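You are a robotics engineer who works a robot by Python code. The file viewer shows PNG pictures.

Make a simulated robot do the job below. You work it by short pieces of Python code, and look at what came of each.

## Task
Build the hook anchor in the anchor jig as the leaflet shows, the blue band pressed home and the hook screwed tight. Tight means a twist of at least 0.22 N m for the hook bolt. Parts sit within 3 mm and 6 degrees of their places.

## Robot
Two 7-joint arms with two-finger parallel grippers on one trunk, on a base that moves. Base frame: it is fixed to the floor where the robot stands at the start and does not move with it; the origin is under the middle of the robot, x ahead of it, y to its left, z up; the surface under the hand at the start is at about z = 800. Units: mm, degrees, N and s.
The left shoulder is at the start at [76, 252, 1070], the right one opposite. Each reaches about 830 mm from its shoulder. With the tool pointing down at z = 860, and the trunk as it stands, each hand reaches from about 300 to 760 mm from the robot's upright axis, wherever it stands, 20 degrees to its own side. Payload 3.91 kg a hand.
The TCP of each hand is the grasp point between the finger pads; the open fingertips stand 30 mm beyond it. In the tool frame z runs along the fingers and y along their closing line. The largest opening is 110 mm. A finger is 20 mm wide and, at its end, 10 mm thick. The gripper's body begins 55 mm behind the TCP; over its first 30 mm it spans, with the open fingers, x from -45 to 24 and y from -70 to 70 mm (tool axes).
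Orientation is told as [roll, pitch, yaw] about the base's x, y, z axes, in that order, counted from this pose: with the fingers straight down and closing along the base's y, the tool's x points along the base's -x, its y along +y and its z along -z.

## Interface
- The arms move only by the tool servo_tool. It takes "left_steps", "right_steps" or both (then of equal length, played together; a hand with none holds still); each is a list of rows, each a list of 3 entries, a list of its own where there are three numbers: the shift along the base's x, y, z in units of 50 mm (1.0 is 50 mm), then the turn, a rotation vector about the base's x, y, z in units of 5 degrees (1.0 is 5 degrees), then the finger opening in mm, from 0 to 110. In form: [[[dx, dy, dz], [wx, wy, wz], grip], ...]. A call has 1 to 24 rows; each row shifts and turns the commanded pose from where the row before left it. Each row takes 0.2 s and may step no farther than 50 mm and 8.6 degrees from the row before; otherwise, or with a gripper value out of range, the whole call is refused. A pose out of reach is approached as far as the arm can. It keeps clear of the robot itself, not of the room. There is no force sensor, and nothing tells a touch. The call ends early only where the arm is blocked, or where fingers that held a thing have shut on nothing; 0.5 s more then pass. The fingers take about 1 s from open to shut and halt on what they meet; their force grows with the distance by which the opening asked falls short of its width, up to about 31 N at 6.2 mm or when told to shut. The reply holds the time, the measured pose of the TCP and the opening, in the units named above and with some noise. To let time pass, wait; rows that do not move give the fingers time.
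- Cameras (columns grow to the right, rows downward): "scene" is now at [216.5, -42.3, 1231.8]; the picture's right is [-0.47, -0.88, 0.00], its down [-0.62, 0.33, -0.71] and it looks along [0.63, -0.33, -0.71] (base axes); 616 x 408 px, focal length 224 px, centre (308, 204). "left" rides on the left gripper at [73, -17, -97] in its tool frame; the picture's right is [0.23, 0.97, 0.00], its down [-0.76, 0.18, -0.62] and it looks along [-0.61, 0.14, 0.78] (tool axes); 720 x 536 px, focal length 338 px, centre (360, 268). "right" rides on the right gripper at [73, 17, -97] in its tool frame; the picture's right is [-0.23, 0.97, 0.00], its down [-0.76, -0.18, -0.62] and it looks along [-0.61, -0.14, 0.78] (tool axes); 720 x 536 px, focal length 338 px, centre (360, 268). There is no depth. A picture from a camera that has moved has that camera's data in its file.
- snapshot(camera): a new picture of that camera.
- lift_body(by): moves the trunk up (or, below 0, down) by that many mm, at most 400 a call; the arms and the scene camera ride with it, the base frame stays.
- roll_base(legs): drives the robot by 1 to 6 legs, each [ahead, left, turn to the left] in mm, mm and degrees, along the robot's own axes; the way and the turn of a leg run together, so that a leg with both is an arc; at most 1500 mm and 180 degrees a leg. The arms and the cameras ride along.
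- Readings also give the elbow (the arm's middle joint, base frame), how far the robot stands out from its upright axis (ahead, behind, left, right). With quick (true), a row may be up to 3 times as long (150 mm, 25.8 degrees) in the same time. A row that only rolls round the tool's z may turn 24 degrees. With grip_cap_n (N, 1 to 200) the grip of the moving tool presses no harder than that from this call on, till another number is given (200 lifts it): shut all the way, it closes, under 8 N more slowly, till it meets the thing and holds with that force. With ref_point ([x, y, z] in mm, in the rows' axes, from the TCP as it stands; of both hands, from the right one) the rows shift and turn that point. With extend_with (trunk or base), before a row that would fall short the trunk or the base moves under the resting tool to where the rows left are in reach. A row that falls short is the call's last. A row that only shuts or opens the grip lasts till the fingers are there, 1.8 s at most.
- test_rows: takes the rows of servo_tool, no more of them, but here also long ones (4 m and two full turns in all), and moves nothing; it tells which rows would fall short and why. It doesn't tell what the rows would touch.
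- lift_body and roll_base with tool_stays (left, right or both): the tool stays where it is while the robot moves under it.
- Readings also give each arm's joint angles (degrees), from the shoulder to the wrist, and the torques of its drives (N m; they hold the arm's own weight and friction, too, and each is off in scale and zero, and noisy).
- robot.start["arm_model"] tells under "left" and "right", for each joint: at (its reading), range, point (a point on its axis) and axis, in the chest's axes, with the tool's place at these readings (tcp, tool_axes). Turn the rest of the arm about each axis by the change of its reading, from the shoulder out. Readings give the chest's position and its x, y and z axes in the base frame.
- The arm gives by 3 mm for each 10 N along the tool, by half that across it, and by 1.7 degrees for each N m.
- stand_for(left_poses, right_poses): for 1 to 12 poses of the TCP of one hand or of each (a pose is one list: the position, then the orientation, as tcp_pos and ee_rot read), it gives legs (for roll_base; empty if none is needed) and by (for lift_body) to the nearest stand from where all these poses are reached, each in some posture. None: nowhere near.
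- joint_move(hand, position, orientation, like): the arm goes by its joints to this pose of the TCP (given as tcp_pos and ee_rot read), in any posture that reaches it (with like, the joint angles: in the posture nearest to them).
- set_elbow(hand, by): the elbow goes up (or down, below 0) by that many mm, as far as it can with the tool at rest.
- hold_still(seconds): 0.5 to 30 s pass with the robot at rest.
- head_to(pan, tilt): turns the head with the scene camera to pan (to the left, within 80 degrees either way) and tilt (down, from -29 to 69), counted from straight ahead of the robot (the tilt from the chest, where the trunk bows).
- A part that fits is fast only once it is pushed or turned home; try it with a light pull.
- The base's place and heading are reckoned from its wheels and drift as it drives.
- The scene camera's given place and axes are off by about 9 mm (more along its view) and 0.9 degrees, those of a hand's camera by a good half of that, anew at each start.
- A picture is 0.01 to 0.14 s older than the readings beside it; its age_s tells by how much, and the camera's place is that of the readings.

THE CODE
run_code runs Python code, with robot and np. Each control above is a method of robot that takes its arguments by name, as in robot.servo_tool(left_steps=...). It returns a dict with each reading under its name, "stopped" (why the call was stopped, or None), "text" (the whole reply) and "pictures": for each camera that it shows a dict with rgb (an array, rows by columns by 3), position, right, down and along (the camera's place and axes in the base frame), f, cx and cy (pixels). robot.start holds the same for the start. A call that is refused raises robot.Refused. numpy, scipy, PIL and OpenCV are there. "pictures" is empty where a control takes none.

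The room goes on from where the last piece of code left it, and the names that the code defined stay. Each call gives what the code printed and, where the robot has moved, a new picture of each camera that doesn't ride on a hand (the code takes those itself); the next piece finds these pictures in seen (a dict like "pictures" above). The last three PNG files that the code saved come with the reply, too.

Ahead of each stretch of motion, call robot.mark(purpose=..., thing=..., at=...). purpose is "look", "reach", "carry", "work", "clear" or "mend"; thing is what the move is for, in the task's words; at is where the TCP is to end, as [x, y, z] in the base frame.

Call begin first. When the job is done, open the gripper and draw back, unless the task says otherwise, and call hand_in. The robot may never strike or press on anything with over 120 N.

Request:
begin()

```text
The code runs in /workdir/runs/start0.
t: 0.0
left_tcp_pos: [432.3, -13.2, 1135.6]
left_ee_rot: [0.0, 0.0, 0.1]
left_gripper_width: 110.0
left_joint angles: [142.8, 6.8, -70.5, 85.0, -69.5, 112.4, -94.0]
left_joint torques: [18.12, 2.77, 7.26, -2.23, 0.01, -0.03, -0.01]
left_elbow: [380.2, 264.6, 1201.5]
right_tcp_pos: [345.1, -324.0, 1117.6]
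right_ee_rot: [0.0, 0.0, 0.0]
right_gripper_width: 110.3
right_joint angles: [25.9, 121.2, 37.8, 121.3, -47.7, 96.2, -133.9]
right_joint torques: [7.69, 9.83, 6.04, -4.53, -0.03, -0.12, -0.01]
right_elbow: [119.2, -525.9, 1252.0]
trunk travel left (down, up): [-333.0, 181.0]
robot x, y, heading: [0.6, -3.4, -0.0]
stands out: [483.0, 310.0, 332.0, 607.0]
chest position: [58.2, 0.6, 1080.6]
chest axes: [[0.85, 0.0, -0.5269], [0.0, 1.0, 0.0], [0.5269, 0.0, 0.85]]
head pan, tilt: [-27.9, 45.0]
at 0 s; pictures: scene
```

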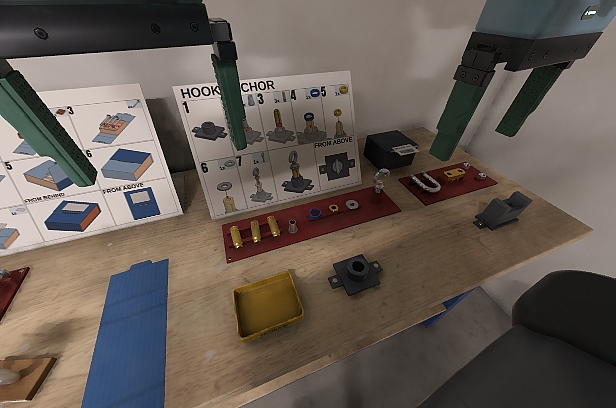

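```python
from PIL import Image
import cv2, json
print(robot.start.keys())
print(robot.start['arm_model'])
P={}
for c in ['scene','left','right']:
    r=robot.snapshot(camera=c)
    p=r['pictures'][c]; P[c]=p
    print(c,{k:v for k,v in p.items() if k!='rgb'})
    im=Image.fromarray(p['rgb'])
    im.resize((im.width*2,im.height*2),Image.LANCZOS).save(f'{c}0.png')
```

```text
dict_keys(['stopped', 'text', 't', 'left_tcp_pos', 'left_ee_rot', 'left_gripper_width', 'left_joint angles', 'left_joint torques', 'left_elbow', 'right_tcp_pos', 'right_ee_rot', 'right_gripper_width', 'right_joint angles', 'right_joint torques', 'right_elbow', 'trunk travel left (down, up)', 'robot x, y, heading', 'stands out', 'chest position', 'chest axes', 'head pan, tilt', 'pictures', 'arm_model'])
{'left': {'at': [142.8, 6.75, -70.54, 84.96, -69.53, 112.36, -94.05], 'range': [[-66.0, 170.0], [-23.0, 147.0], [-147.0, 147.0], [2.0, 144.0], [-164.0, 164.0], [-115.0, 115.0], [-172.0, 172.0]], 'point': [[20.0, 182.0, 0.0], [20.0, 252.0, 0.0], [80.0, 263.7, 79.0], [213.9, 263.1, 271.9], [218.1, 178.4, 330.0], [187.9, -14.3, 404.8], [216.9, -14.3, 358.1]], 'axis': [[0.0, -1.0, 0.0], [-0.7965, 0.0, 0.6047], [-0.6005, -0.1176, -0.791], [0.7747, -0.3308, -0.5389], [0.1447, 0.9224, -0.3582], [0.8476, 0.0712, 0.5258], [-0.5271, 0.0002, 0.8498]], 'slides': [False, False, False, False, False, False, False], 'tcp': [288.1, -14.4, 243.4], 'tool_axes': [[-0.8498, -0.0006, -0.5271], [-0.0004, 1.0, -0.0005], [0.5271, -0.0002, -0.8498]]}, 'right': {'at': [25.88, 121.22, 37.83, 121.26, -47.71, 96.19, -133.94], 'range': [[-66.0, 170.0], [-23.0, 147.0], [-147.0, 147.0], [2.0, 144.0], [-164.0, 164.0], [-115.0, 115.0], [-172.0, 172.0]], 'point': [[20.0, -182.0, 0.0], [20.0, -252.0, 0.0], [-2.6, -337.4, 46.6], [-40.8, -527.1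, 179.7], [12.9, -473.7, 249.2], [123.4, -324.2, 344.5], [152.4, -324.2, 297.7]], 'axis': [[0.0, -1.0, 0.0], [-0.8997, 0.0, -0.4364], [-0.2262, -0.8552, 0.4663], [-0.8467, 0.4093, 0.34], [0.5291, 0.7156, 0.4561], [-0.6116, 0.6942, -0.3796], [0.5277, 0.0004, -0.8494]], 'slides': [False, False, False, False, False, False, False], 'tcp': [223.7, -324.2, 183.1], 'tool_axes': [[-0.8494, 0.0004, -0.5277], [0.0001, 1.0, 0.0005], [0.5277, 0.0004, -0.8494]]}}
scene {'position': array([ 216.5,  -42.3, 1231.8]), 'right': array([-0.4673, -0.8841,  0.    ]), 'down': array([-0.6247,  0.3302, -0.7076]), 'along': array([ 0.6256, -0.3307, -0.7066]), 'f': 224.0, 'cx': 308.0, 'cy': 204.0, 'age_s': 0.137}
left {'position': array([ 358.9,  -30.5, 1232. ]), 'right': array([-0.2278,  0.9737, -0.001 ]), 'down': array([0.761 , 0.1787, 0.6236]), 'along': array([ 0.6074,  0.1413, -0.7817]), 'f': 338.1, 'cx': 360.0, 'cy': 268.0, 'age_s': 0.135}
right {'position': array([ 272.3, -307.2, 1215.4]), 'right': array([2.285e-01, 9.736e-01, 8.000e-04]), 'down': array([ 0.7601, -0.1789,  0.6247]), 'along': array([ 0.6084, -0.1421, -0.7809]), 'f': 338.1, 'cx': 360.0, 'cy': 268.0, 'age_s': 0.128}
at 0 s; pictures: scene0.png, left0.png, right0.png
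```

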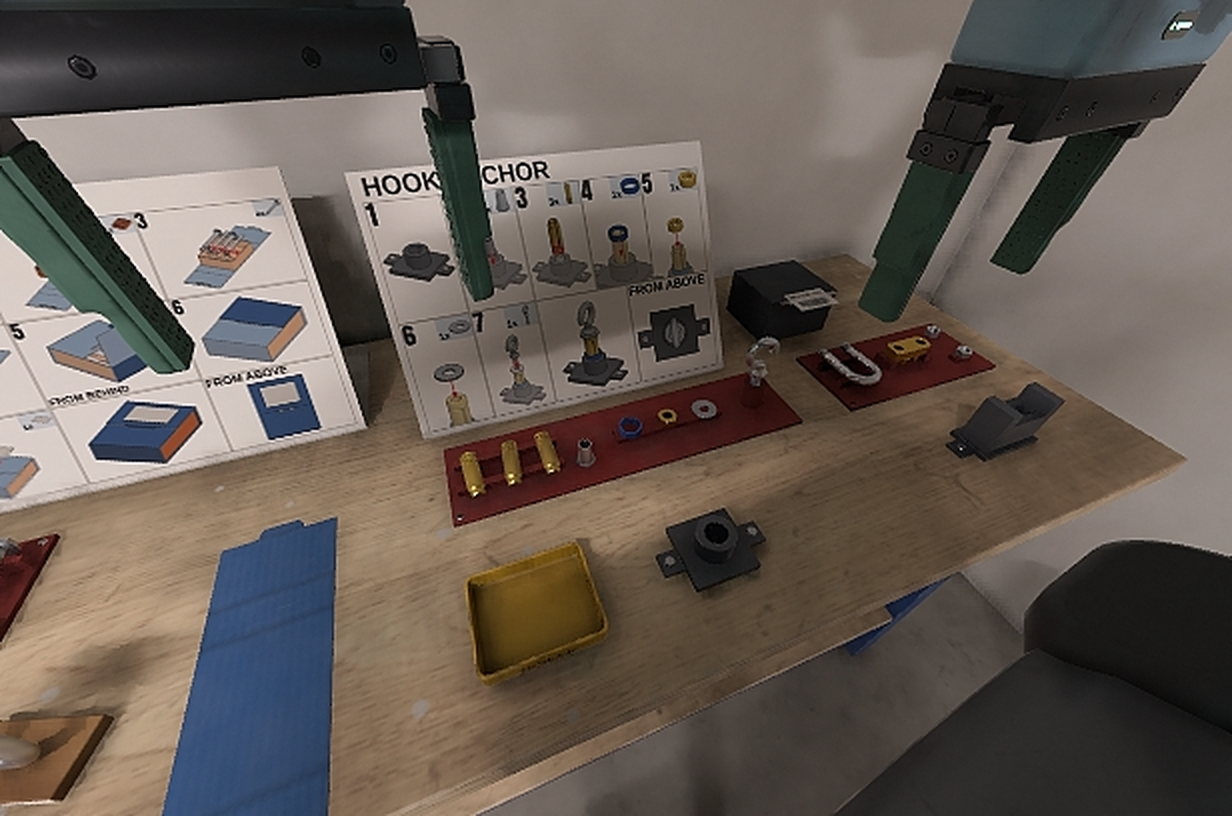

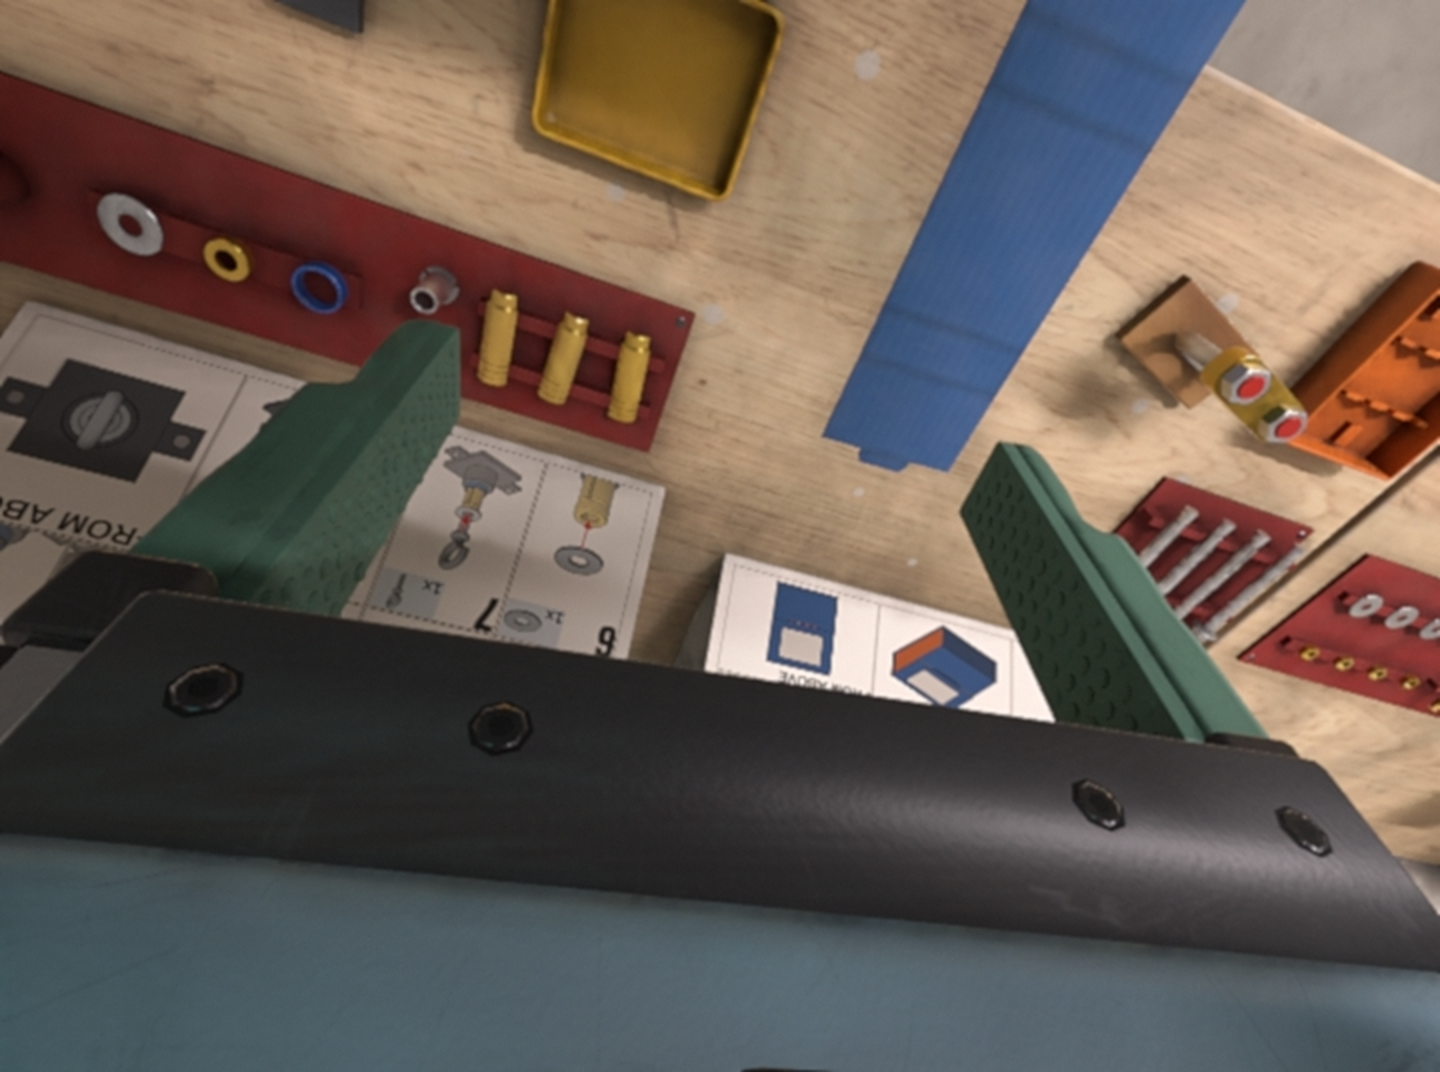

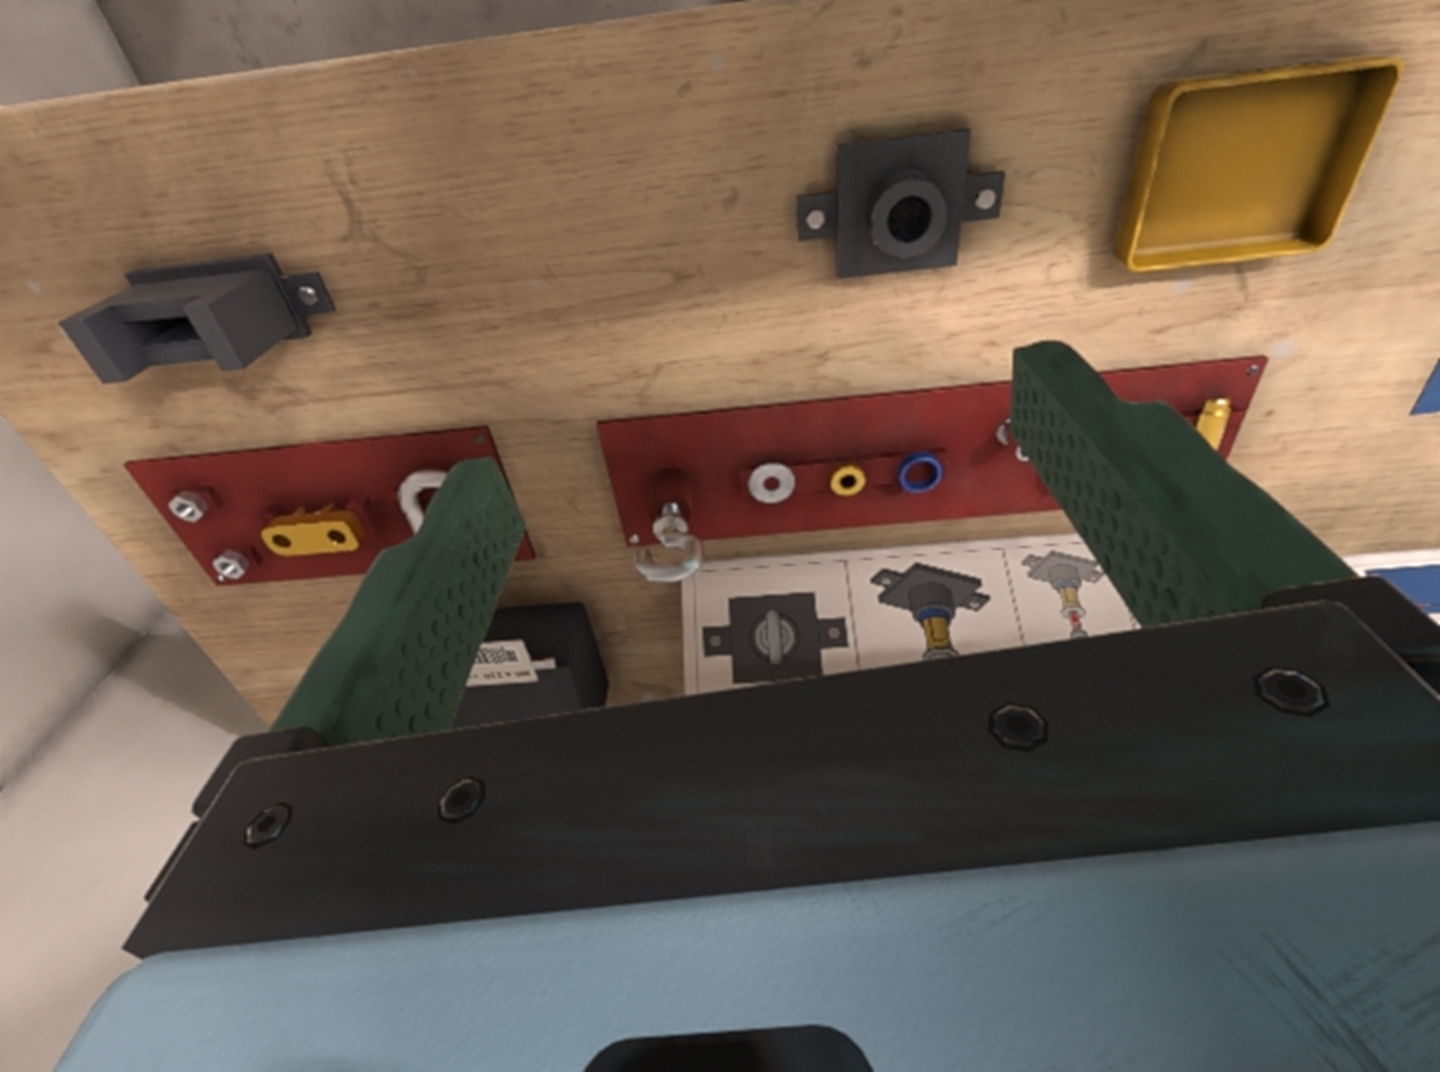

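```python
def snap(c,n=4):
    acc=None
    for i in range(n):
        p=robot.snapshot(camera=c)['pictures'][c]
        a=p['rgb'].astype(np.float32)
        acc=a if acc is None else acc+a
    p=dict(p); p['rgb']=np.clip(acc/n,0,255).astype(np.uint8)
    return p
def crop(p,box,s,name,gam=1.0,rot=False):
    a=p['rgb'] if isinstance(p,dict) else p
    if gam!=1: a=(255*(a/255.)**gam).astype(np.uint8)
    im=Image.fromarray(a).crop(box)
    im=im.resize((int(im.width*s),int(im.height*s)),Image.BICUBIC)
    if rot: im=im.rotate(180)
    im.save(name)
S0=snap('scene',6); L0=snap('left',6); R0=snap('right',6)
crop(S0,(165,60,375,230),7,'a.png',0.8)
crop(S0,(210,150,420,310),7,'b.png',0.7)
crop(L0,(30,70,360,240),4.5,'c.png',0.8,True)
```

```text
at 0 s; pictures: a.png, b.png, c.png
```

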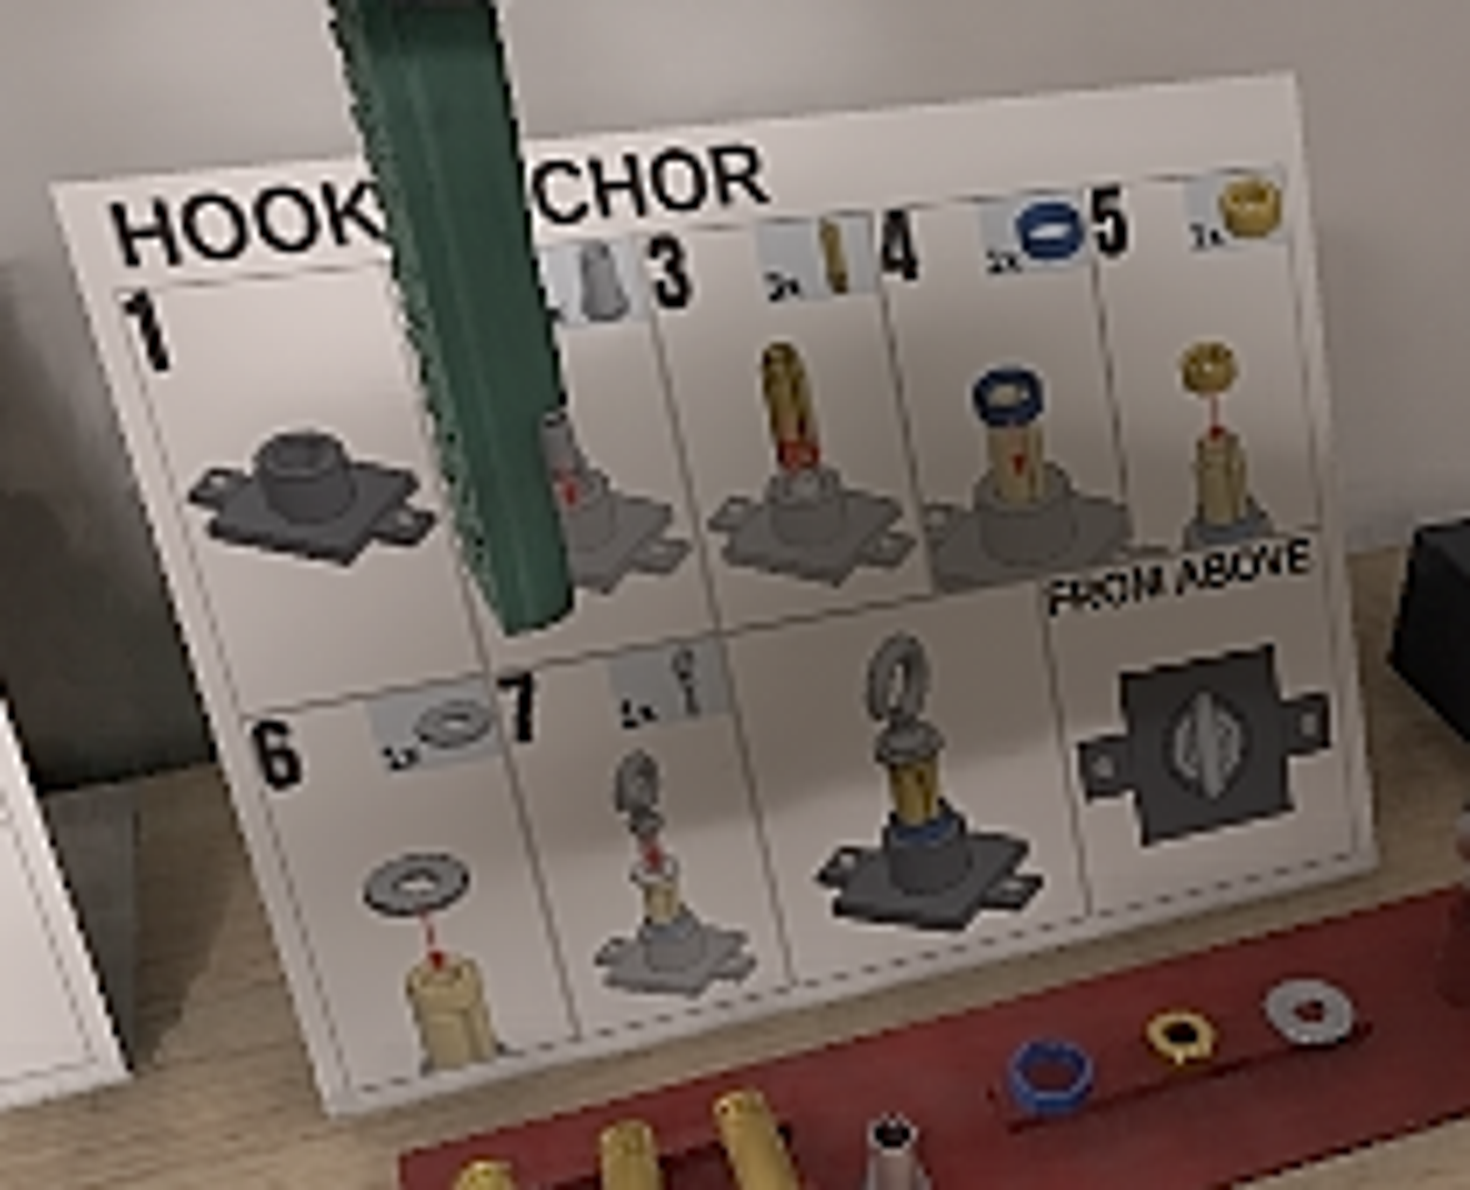

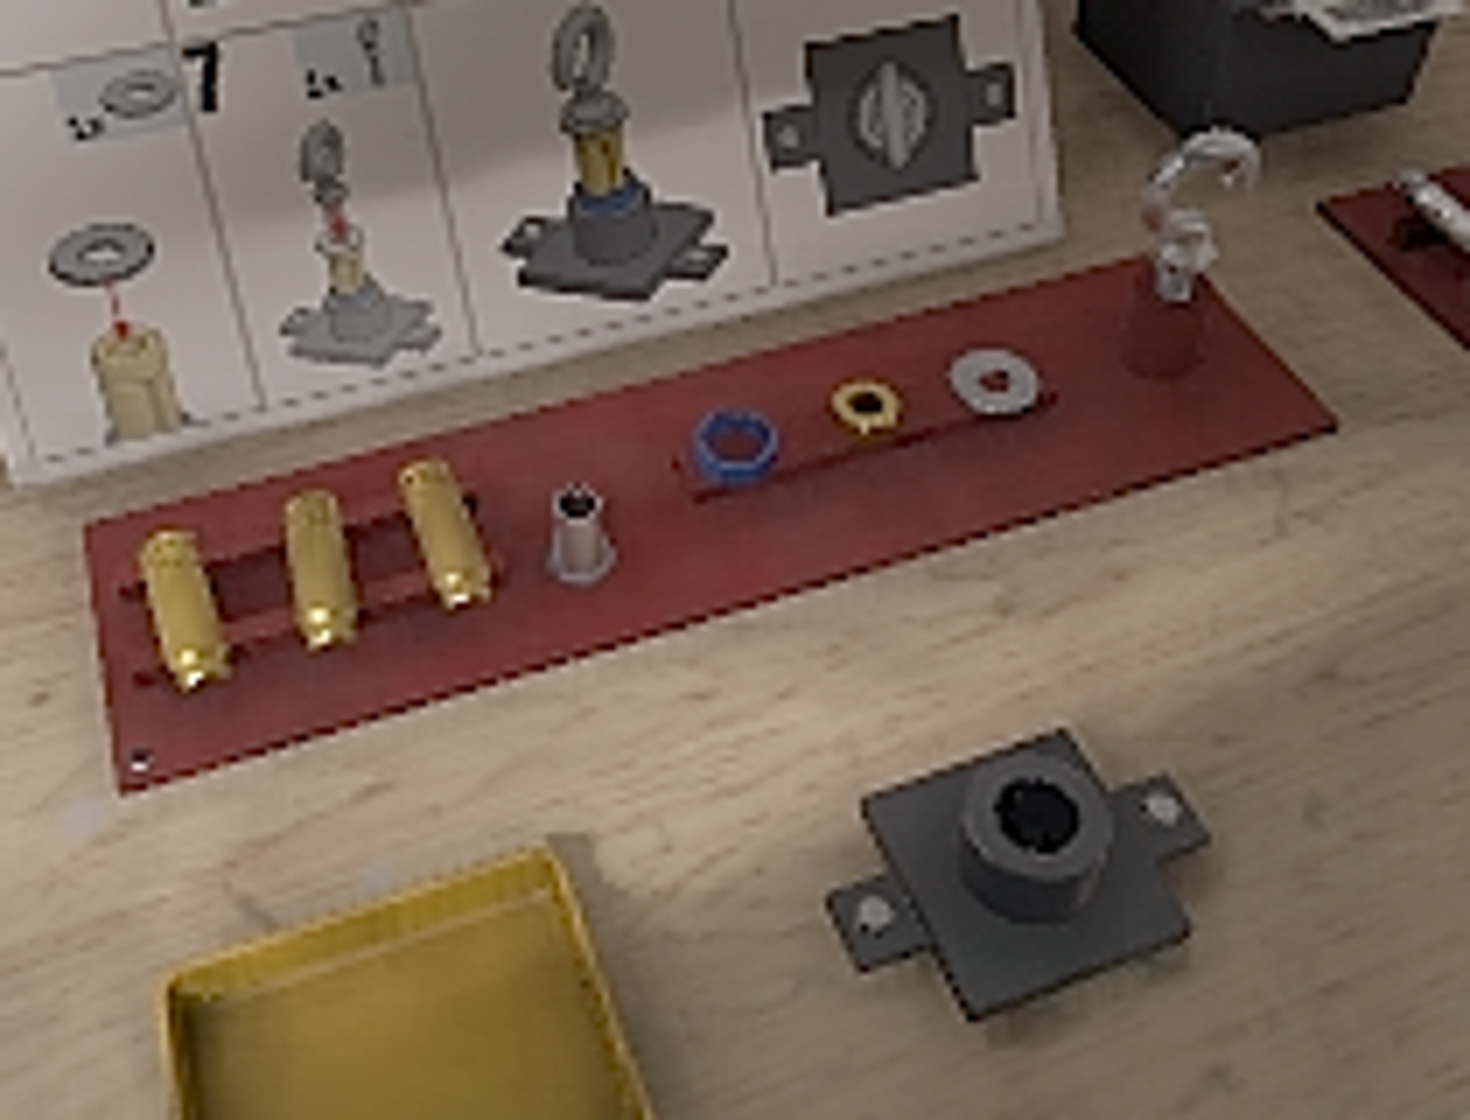

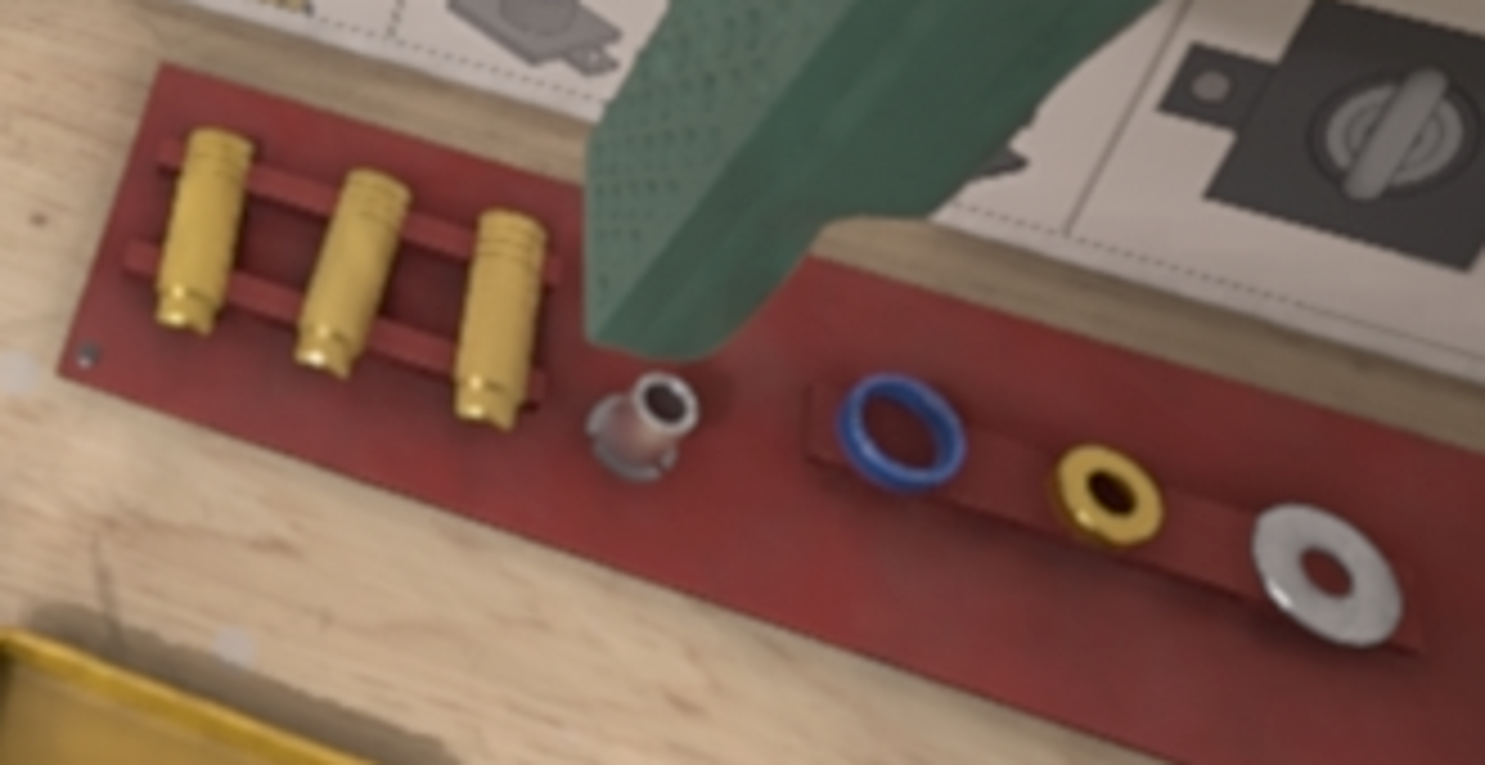

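```python
from scipy.spatial.transform import Rotation as Rot
np.set_printoptions(precision=2,suppress=True,linewidth=160)
def ray(p,u,v):
    d=np.array(p['along'])+np.array(p['right'])*(u-p['cx'])/p['f']+np.array(p['down'])*(v-p['cy'])/p['f']
    return np.array(p['position'],float),d/np.linalg.norm(d)
def onz(p,u,v,z):
    o,d=ray(p,u,v); return o+d*(z-o[2])/d[2]
def proj(p,X):
    d=np.array(X,float)-p['position']; z=d@p['along']
    return np.stack([p['cx']+p['f']*(d@p['right'])/z,p['cy']+p['f']*(d@p['down'])/z],-1)
def tri(obs):
    A=np.zeros((3,3));b=np.zeros(3)
    for p,u,v in obs:
        o,d=ray(p,u,v);M=np.eye(3)-np.outer(d,d);A+=M;b+=M@o
    X=np.linalg.solve(A,b)
    return X,[np.round(proj(p,X)-[u,v],1) for p,u,v in obs]
def sb(x,y): return (S0,210+x/7,150+y/7)
print('washer',tri([sb(995,381),(L0,130/2,224/2),(R0,771/2,483/2)]))
print('cap',tri([sb(866,403),(L0,226/2,261/2),(R0,848/2,481/2)]))
print('band',tri([sb(736,440),(L0,318/2,289/2),(R0,921/2,474/2)]))
print('screw',tri([sb(141,760),(L0,681/2,321/2),(R0,1253/2,370/2)]))
print('corner',tri([sb(121,793),(L0,694/2,313/2),(R0,1267/2,357/2)]))
print('jig',tri([sb(1038,815),(R0,909/2,218/2)]))
print('jig screw L',tri([sb(875,912),(R0,986/2,199/2)]))
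print('jig screw R',tri([sb(1160,808),(R0,815/2,218/2)]))
print('cone top',tri([sb(576,502),(L0,423/2,301/2)]))
print('hook top',tri([sb(1215,135),(R0,668/2,575/2)]))
crop(R0,(385,50,515,150),10,'a.png',0.55,True)
crop(L0,(195,120,345,225),10,'b.png',0.8,True)
crop(R0,(295,205,495,345),7,'c.png',0.8,True)
```

```text
washer (array([ 532.16, -333.81,  823.34]), [array([-1.8, -2.1]), array([-1.1, -0.9]), array([-1.6, -4.3])])
cap (array([ 539.33, -281.89,  829.07]), [array([-1.6, -1.9]), array([-1.1, -0.6]), array([-1.3, -4. ])])
band (array([ 545.4 , -232.66,  828.17]), [array([-1.2, -1.9]), array([-0.8,  0.2]), array([-1.1, -4.2])])
screw (array([526.23, -17.04, 809.03]), [array([ 0.6, -1.8]), array([0.3, 3.1]), array([ 0.6, -5.5])])
corner (array([519.79,  -9.23, 806.88]), [array([ 0.8, -2.2]), array([0.9, 3.1]), array([ 0.6, -5.8])])
jig (array([ 375.5 , -233.21,  837.4 ]), [array([-2.3, -3.2]), array([-1.8, -7.3])])
jig screw L (array([ 382.91, -186.52,  810.74]), [array([-2.2, -3.3]), array([-1.5, -7.2])])
jig screw R (array([ 370.46, -278.77,  812.35]), [array([-2.5, -3.1]), array([-2.1, -7.4])])
cone top (array([ 536.94, -170.25,  830.71]), [array([ 0.1, -0.1]), array([0.3, 0. ])])
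hook top (array([ 513.8 , -395.44,  924.54]), [array([-0.9, -1.9]), array([-1.1, -4.1])])
at 0 s; pictures: a.png, b.png, c.png
```

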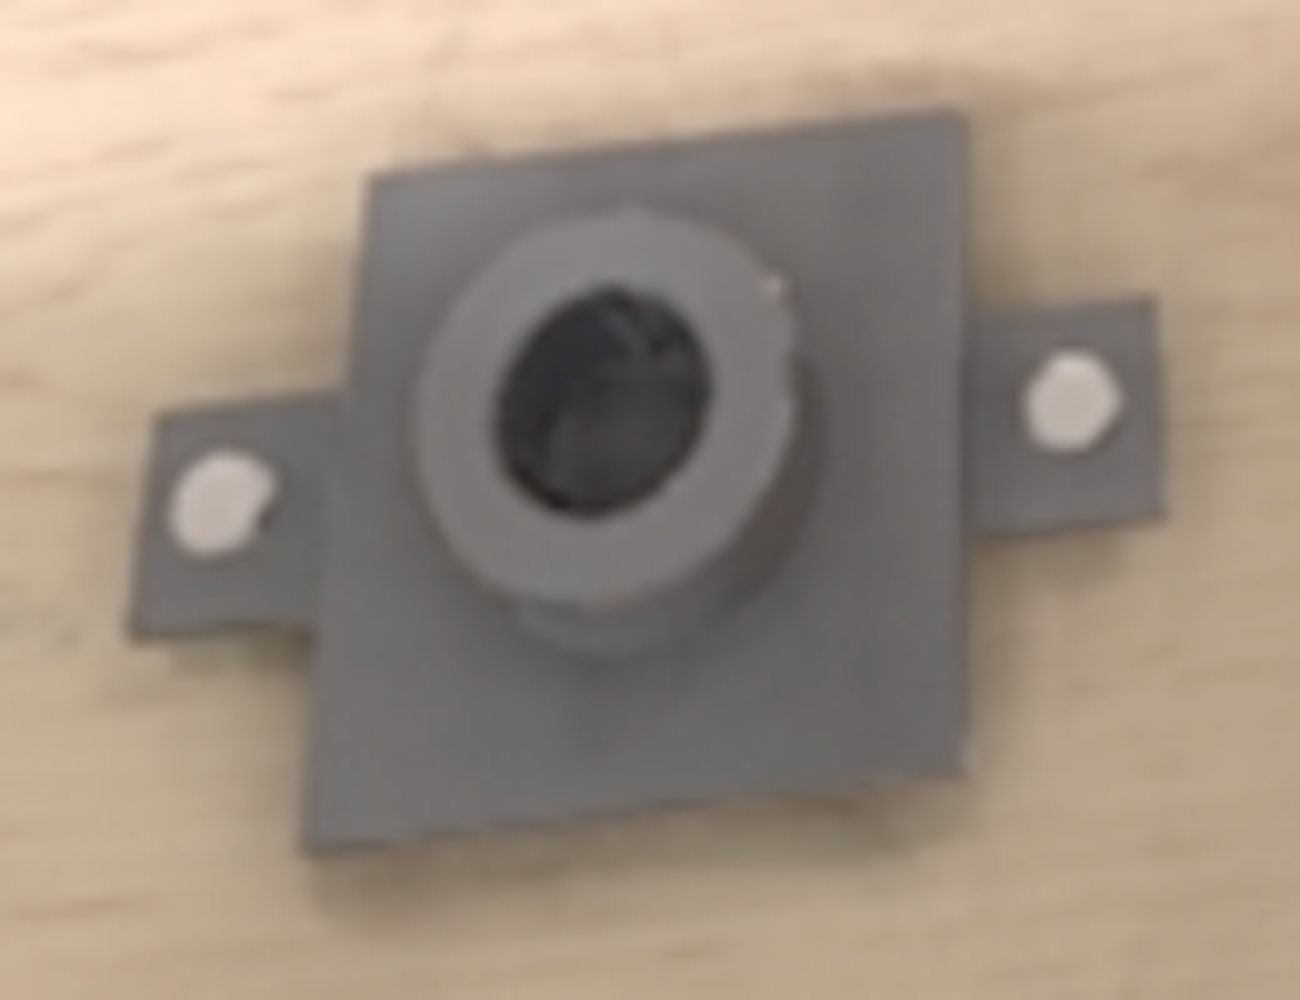

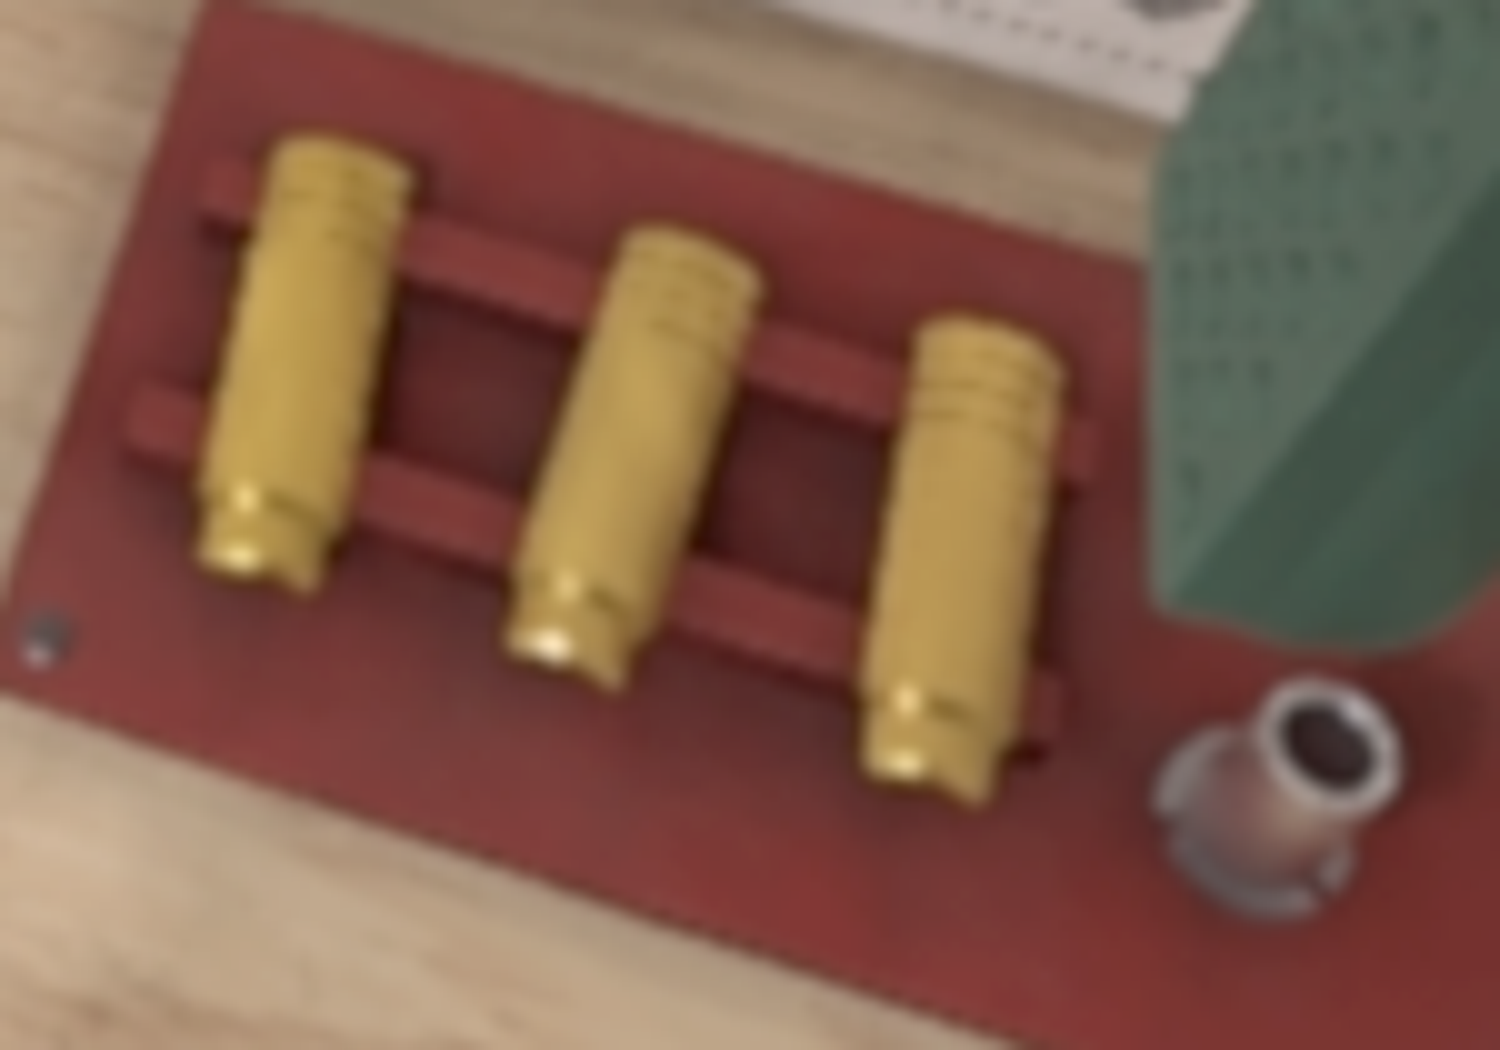

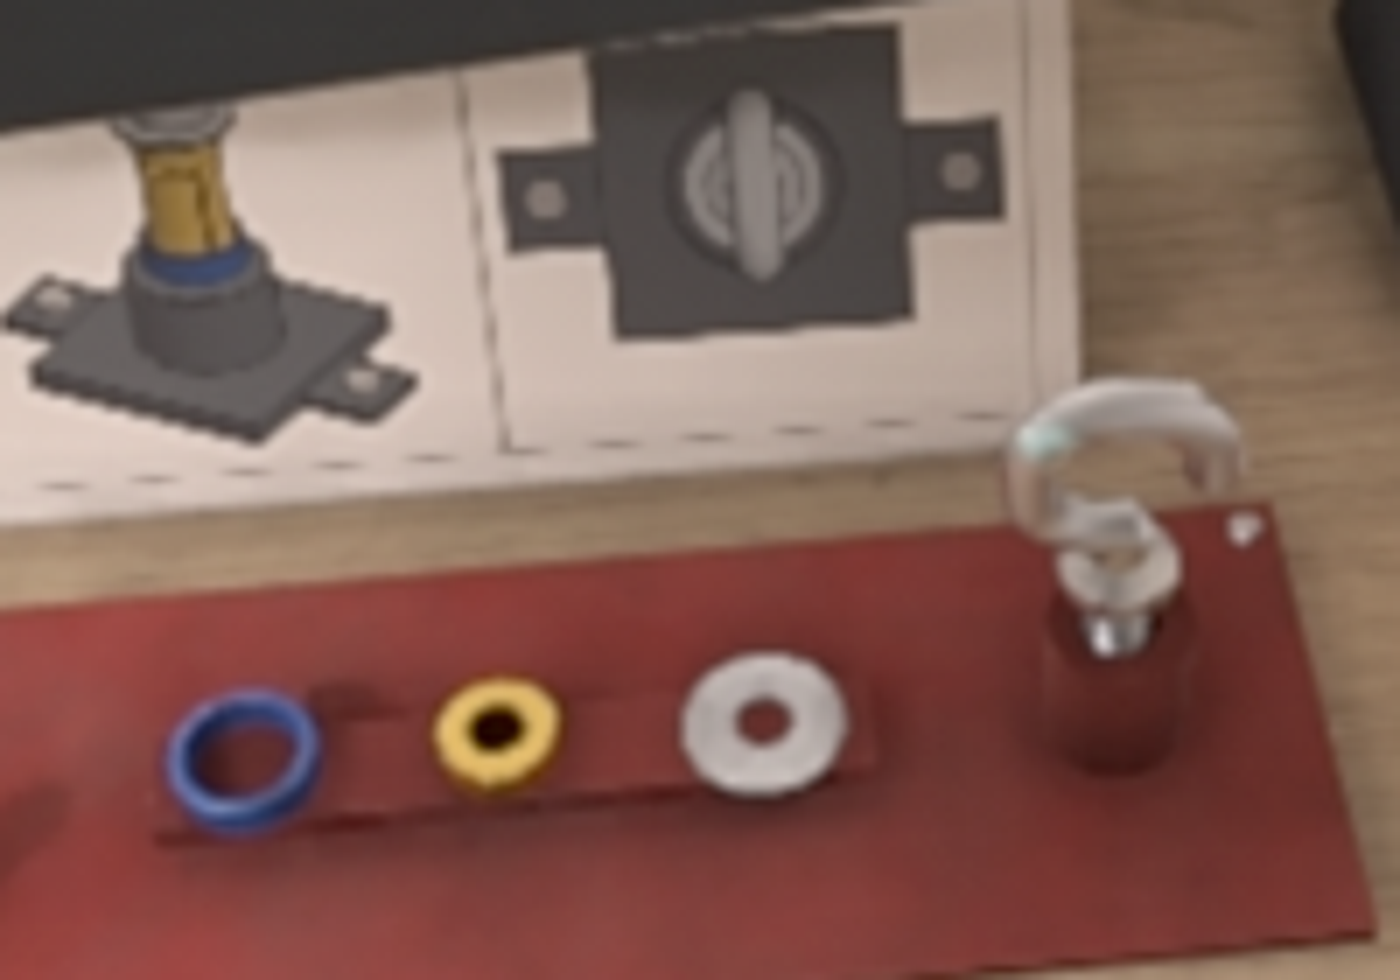

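```python
import time
AM=robot.start['arm_model']
R00=np.diag([-1.,1,-1])
def Rtool(rpy): return Rot.from_euler('xyz',rpy,degrees=True).as_matrix()@R00
def rpy_of(R): return Rot.from_matrix(R@R00.T).as_euler('xyz',degrees=True)
CP=np.array(robot.start['chest position']);CA=np.array(robot.start['chest axes']).T
def fk(h,q,full=False):
    m=AM[h];R=np.eye(3);t=np.zeros(3);pts=[];axs=[]
    for i in range(7):
        p=np.array(m['point'][i]);a=np.array(m['axis'][i]);a=a/np.linalg.norm(a)
        pts.append(CP+CA@(R@p+t));axs.append(CA@R@a)
        Ri=Rot.from_rotvec(a*np.radians(q[i]-m['at'][i])).as_matrix()
        t=R@(p-Ri@p)+t;R=R@Ri
    pos=CP+CA@(R@np.array(m['tcp'])+t);Rt=CA@R@np.array(m['tool_axes']).T
    return (pos,Rt,np.array(pts),np.array(axs)) if full else (pos,Rt)
for h in ['left','right']:
    pos,Rt,pts,axs=fk(h,AM[h]['at'],True);print(pos);print(Rt);print(pts);print(axs)
r=robot.snapshot(camera='right');print(r['text']);print(r.keys())
rs=[robot.snapshot(camera='right') for i in range(6)]
for r in rs: print(r['pictures']['right']['position'],r['pictures']['right']['along'],r.get('right_tcp_pos'),r.get('right_ee_rot'))
print([m for m in dir(robot) if not m.startswith('_')])
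print(robot.test_rows(right_steps=[[[3.8,3,-4.5],[0,0,0],40]])['text'])
import os;print(os.cpu_count(),cv2.__version__)
```

```text
[ 431.33  -13.8  1135.69]
[[-1. -0.  0.]
 [-0.  1. -0.]
 [-0. -0. -1.]]
[[  75.2   182.6  1070.06]
 [  75.2   252.6  1070.06]
 [ 167.83  264.3  1105.6 ]
 [ 383.28  263.7  1199.01]
 [ 417.46  179.   1246.18]
 [ 431.2   -13.7  1325.68]
 [ 431.25  -13.7  1270.7 ]]
[[ 0.   -1.    0.  ]
 [-0.36  0.    0.93]
 [-0.93 -0.12 -0.36]
 [ 0.37 -0.33 -0.87]
 [-0.07  0.92 -0.38]
 [ 1.    0.07  0.  ]
 [-0.    0.    1.  ]]
[ 344.82 -323.6  1118.37]
[[-1.  0.  0.]
 [ 0.  1.  0.]
 [-0.  0. -1.]]
[[  75.2  -181.4  1070.06]
 [  75.2  -251.4  1070.06]
 [  80.54 -336.8  1121.58]
 [ 118.2  -526.5  1254.84]
 [ 200.47 -473.1  1285.62]
 [ 344.61 -323.6  1308.41]
 [ 344.6  -323.6  1253.35]]
[[ 0.   -1.    0.  ]
 [-0.99  0.    0.1 ]
 [ 0.05 -0.86  0.52]
 [-0.54  0.41  0.74]
 [ 0.69  0.72  0.11]
 [-0.72  0.69 -0.  ]
 [ 0.    0.   -1.  ]]
taken
dict_keys(['stopped', 'text', 'taken', 'pictures'])
[ 272.3 -307.2 1215.4] [ 0.61 -0.14 -0.78] None None
[ 272.3 -307.2 1215.4] [ 0.61 -0.14 -0.78] None None
[ 272.3 -307.2 1215.4] [ 0.61 -0.14 -0.78] None None
[ 272.3 -307.2 1215.4] [ 0.61 -0.14 -0.78] None None
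[ 272.3 -307.2 1215.4] [ 0.61 -0.14 -0.78] None None
[ 272.3 -307.2 1215.4] [ 0.61 -0.14 -0.78] None None
['Refused', 'start']
every row is in reach
2 4.12.0
at 0 s; pictures: scene
```

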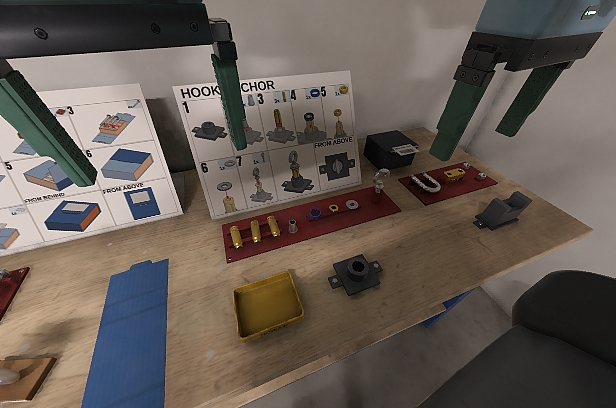

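```python
import pickle
def Rz(a): return Rot.from_euler('z',a,degrees=True).as_matrix()
def Ry(a): return Rot.from_euler('y',a,degrees=True).as_matrix()
def Rx(a): return Rot.from_euler('x',a,degrees=True).as_matrix()
last=robot.start
CMD={h:dict(p=np.array(last[h+'_tcp_pos'],float),R=Rtool(last[h+'_ee_rot']),g=110.) for h in ['left','right']}
LOG=[]
PICS={}
def keep(name,c,n=4):
    p=snap(c,n); p['cam']=c
    if c!='scene':
        p['tcp']=np.array(last[c+'_tcp_pos']);p['rot']=np.array(last[c+'_ee_rot']);p['g']=last[c+'_gripper_width'];p['q']=np.array(last[c+'_joint angles'])
        p['cmdp']=CMD[c]['p'].copy();p['cmdR']=CMD[c]['R'].copy()
    PICS[name]=p; return p
keep('S0','scene');keep('L0','left');keep('R0','right')
def plan(h,wps,n=None,v=32.,w=6.5,ease=True,blend=0.0):
    # wps: list of (pos,R,grip); polyline with eased ends, optional rounded corners
    c=CMD[h]; P_=[c['p']]+[np.array(x[0],float) for x in wps]; Rs=[c['R']]+[x[1] for x in wps]; G=[c['g']]+[x[2] for x in wps]
    seg=[max(np.linalg.norm(P_[i+1]-P_[i])/v,np.degrees(Rot.from_matrix(Rs[i+1]@Rs[i].T).magnitude())/w,1e-3) for i in range(len(wps))]
    T=np.r_[0,np.cumsum(seg)]
    if n is None: n=int(np.ceil(T[-1]+(1.0 if ease else 0)-1e-6))
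    wt=np.ones(n)
    if ease and n>=5: wt[0]=0.5;wt[-1]=0.35;wt[-2]=0.8
    elif ease and n>=2: wt[-1]=0.5
    s=np.cumsum(wt)/wt.sum()*T[-1]
    def at(t):
        t=min(max(t,0),T[-1]);i=min(np.searchsorted(T,t,side='right')-1,len(wps)-1);u=(t-T[i])/seg[i]
        return P_[i]+(P_[i+1]-P_[i])*u,Rot.from_rotvec(Rot.from_matrix(Rs[i+1]@Rs[i].T).as_rotvec()*u).as_matrix()@Rs[i],G[i+1]
    out=[]
    for t in s:
        p,R,g=at(t-1e-9);b=min(blend,t,T[-1]-t)
        if b>1e-6:
            sm=[at(t+b*k) for k in np.linspace(-1,1,9)]
            p=np.mean([x[0] for x in sm],0);R=Rot.from_matrix(np.array([x[1] for x in sm])).mean().as_matrix()
        out.append((p,R,g))
    return out
def rows_of(h,poses):
    p,R=CMD[h]['p'],CMD[h]['R'];rows=[]
    for p2,R2,g in poses:
        rows.append([[float(x) for x in (p2-p)/50],[float(x) for x in np.degrees(Rot.from_matrix(R2@R.T).as_rotvec())/5],float(g)]);p,R=p2,R2
    return rows
def show(h,r=None):
    r=r or last
    print(h,'t',r['t'],'stop',r['stopped'],'pos',r[h+'_tcp_pos'],'err',np.array(r[h+'_tcp_pos'])-CMD[h]['p'],'rot',r[h+'_ee_rot'],'rerr',np.degrees(Rot.from_matrix(Rtool(r[h+'_ee_rot'])@CMD[h]['R'].T).as_rotvec()),'g',r[h+'_gripper_width'])
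    print('   q',r[h+'_joint angles'],'tq',r[h+'_joint torques'],'elbow',r[h+'_elbow'])
def play(left=None,right=None,quiet=False,**kw):
    global last
    D={h:list(x) for h,x in (('left',left),('right',right)) if x}
    n=max(len(x) for x in D.values())
    for h in D: D[h]+= [D[h][-1]]*(n-len(D[h]))
    for k in range(0,n,24):
        a={h+'_steps':rows_of(h,D[h][k:k+24]) for h in D}
        r=robot.servo_tool(**a,**kw);last=r
        for h in D:
            p,R,g=D[h][k:k+24][-1];CMD[h]=dict(p=np.array(p,float),R=R,g=g)
        LOG.append(({k2:v2 for k2,v2 in r.items() if k2!='pictures'},{h:dict(CMD[h]) for h in CMD}))
        if r['stopped']:
            print('STOPPED',r['text']);break
    if not quiet:
        for h in D: show(h)
    return r
def test(h,poses): return robot.test_rows(**{h+'_steps':rows_of(h,poses)})['text']
robot.mark(purpose='reach',thing='cone nut',at=[537,-170,850])
r=play(right=plan('right',[((420,-250,905),Rtool([0,0,-7]),50)]))
print(r['text']);print(r['pictures'].keys())
p=keep('R1','right',6);print(p['position'])
crop(p,(0,0,720,536),2,'a.png',0.8)
u,v=proj(p,(376,-233,830));crop(p,(int(u-70),int(v-70),int(u+70),int(v+70)),8,'b.png',0.5)
```

```text
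right t 2.3 stop None pos [419.6, -249.4, 905.3] err [-0.4  0.6  0.3] rot [0.1, 0.0, -6.9] rerr [ 0.1  -0.01  0.1 ] g 49.9
   q [-10.1, 135.8, 36.1, 125.8, -69.9, 59.8, -113.0] tq [13.37, 4.6, 6.89, -2.04, -0.05, -0.1, -0.09] elbow [261.7, -470.1, 1237.9]
t: 2.3
left_tcp_pos: [432.3, -13.1, 1135.5]
left_ee_rot: [0.0, 0.0, 0.1]
left_gripper_width: 110.0
left_joint angles: [142.8, 6.8, -70.5, 85.0, -69.5, 112.4, -94.0]
left_joint torques: [18.48, 2.4, 7.52, -2.27, 0.06, -0.03, -0.06]
left_elbow: [380.2, 264.6, 1201.5]
right_tcp_pos: [419.6, -249.4, 905.3]
right_ee_rot: [0.1, 0.0, -6.9]
right_gripper_width: 49.9
right_joint angles: [-10.1, 135.8, 36.1, 125.8, -69.9, 59.8, -113.0]
right_joint torques: [13.37, 4.6, 6.89, -2.04, -0.05, -0.1, -0.09]
right_elbow: [261.7, -470.1, 1237.9]
right joints allow a turn about the tool's z of: [290.0, -60.0]
trunk travel left (down, up): [-333.0, 181.0]
robot x, y, heading: [0.6, -3.4, -0.0]
stands out: [483.0, 310.0, 332.0, 549.0]
chest position: [58.2, 0.7, 1080.6]
chest axes: [[0.85, -0.0001, -0.5269], [0.0, 1.0, -0.0001], [0.5269, 0.0, 0.85]]
head pan, tilt: [-27.9, 45.0]
dict_keys([])
[ 348.6 -225.2 1001.6]
at 2 s; pictures: scene, a.png, b.png
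```

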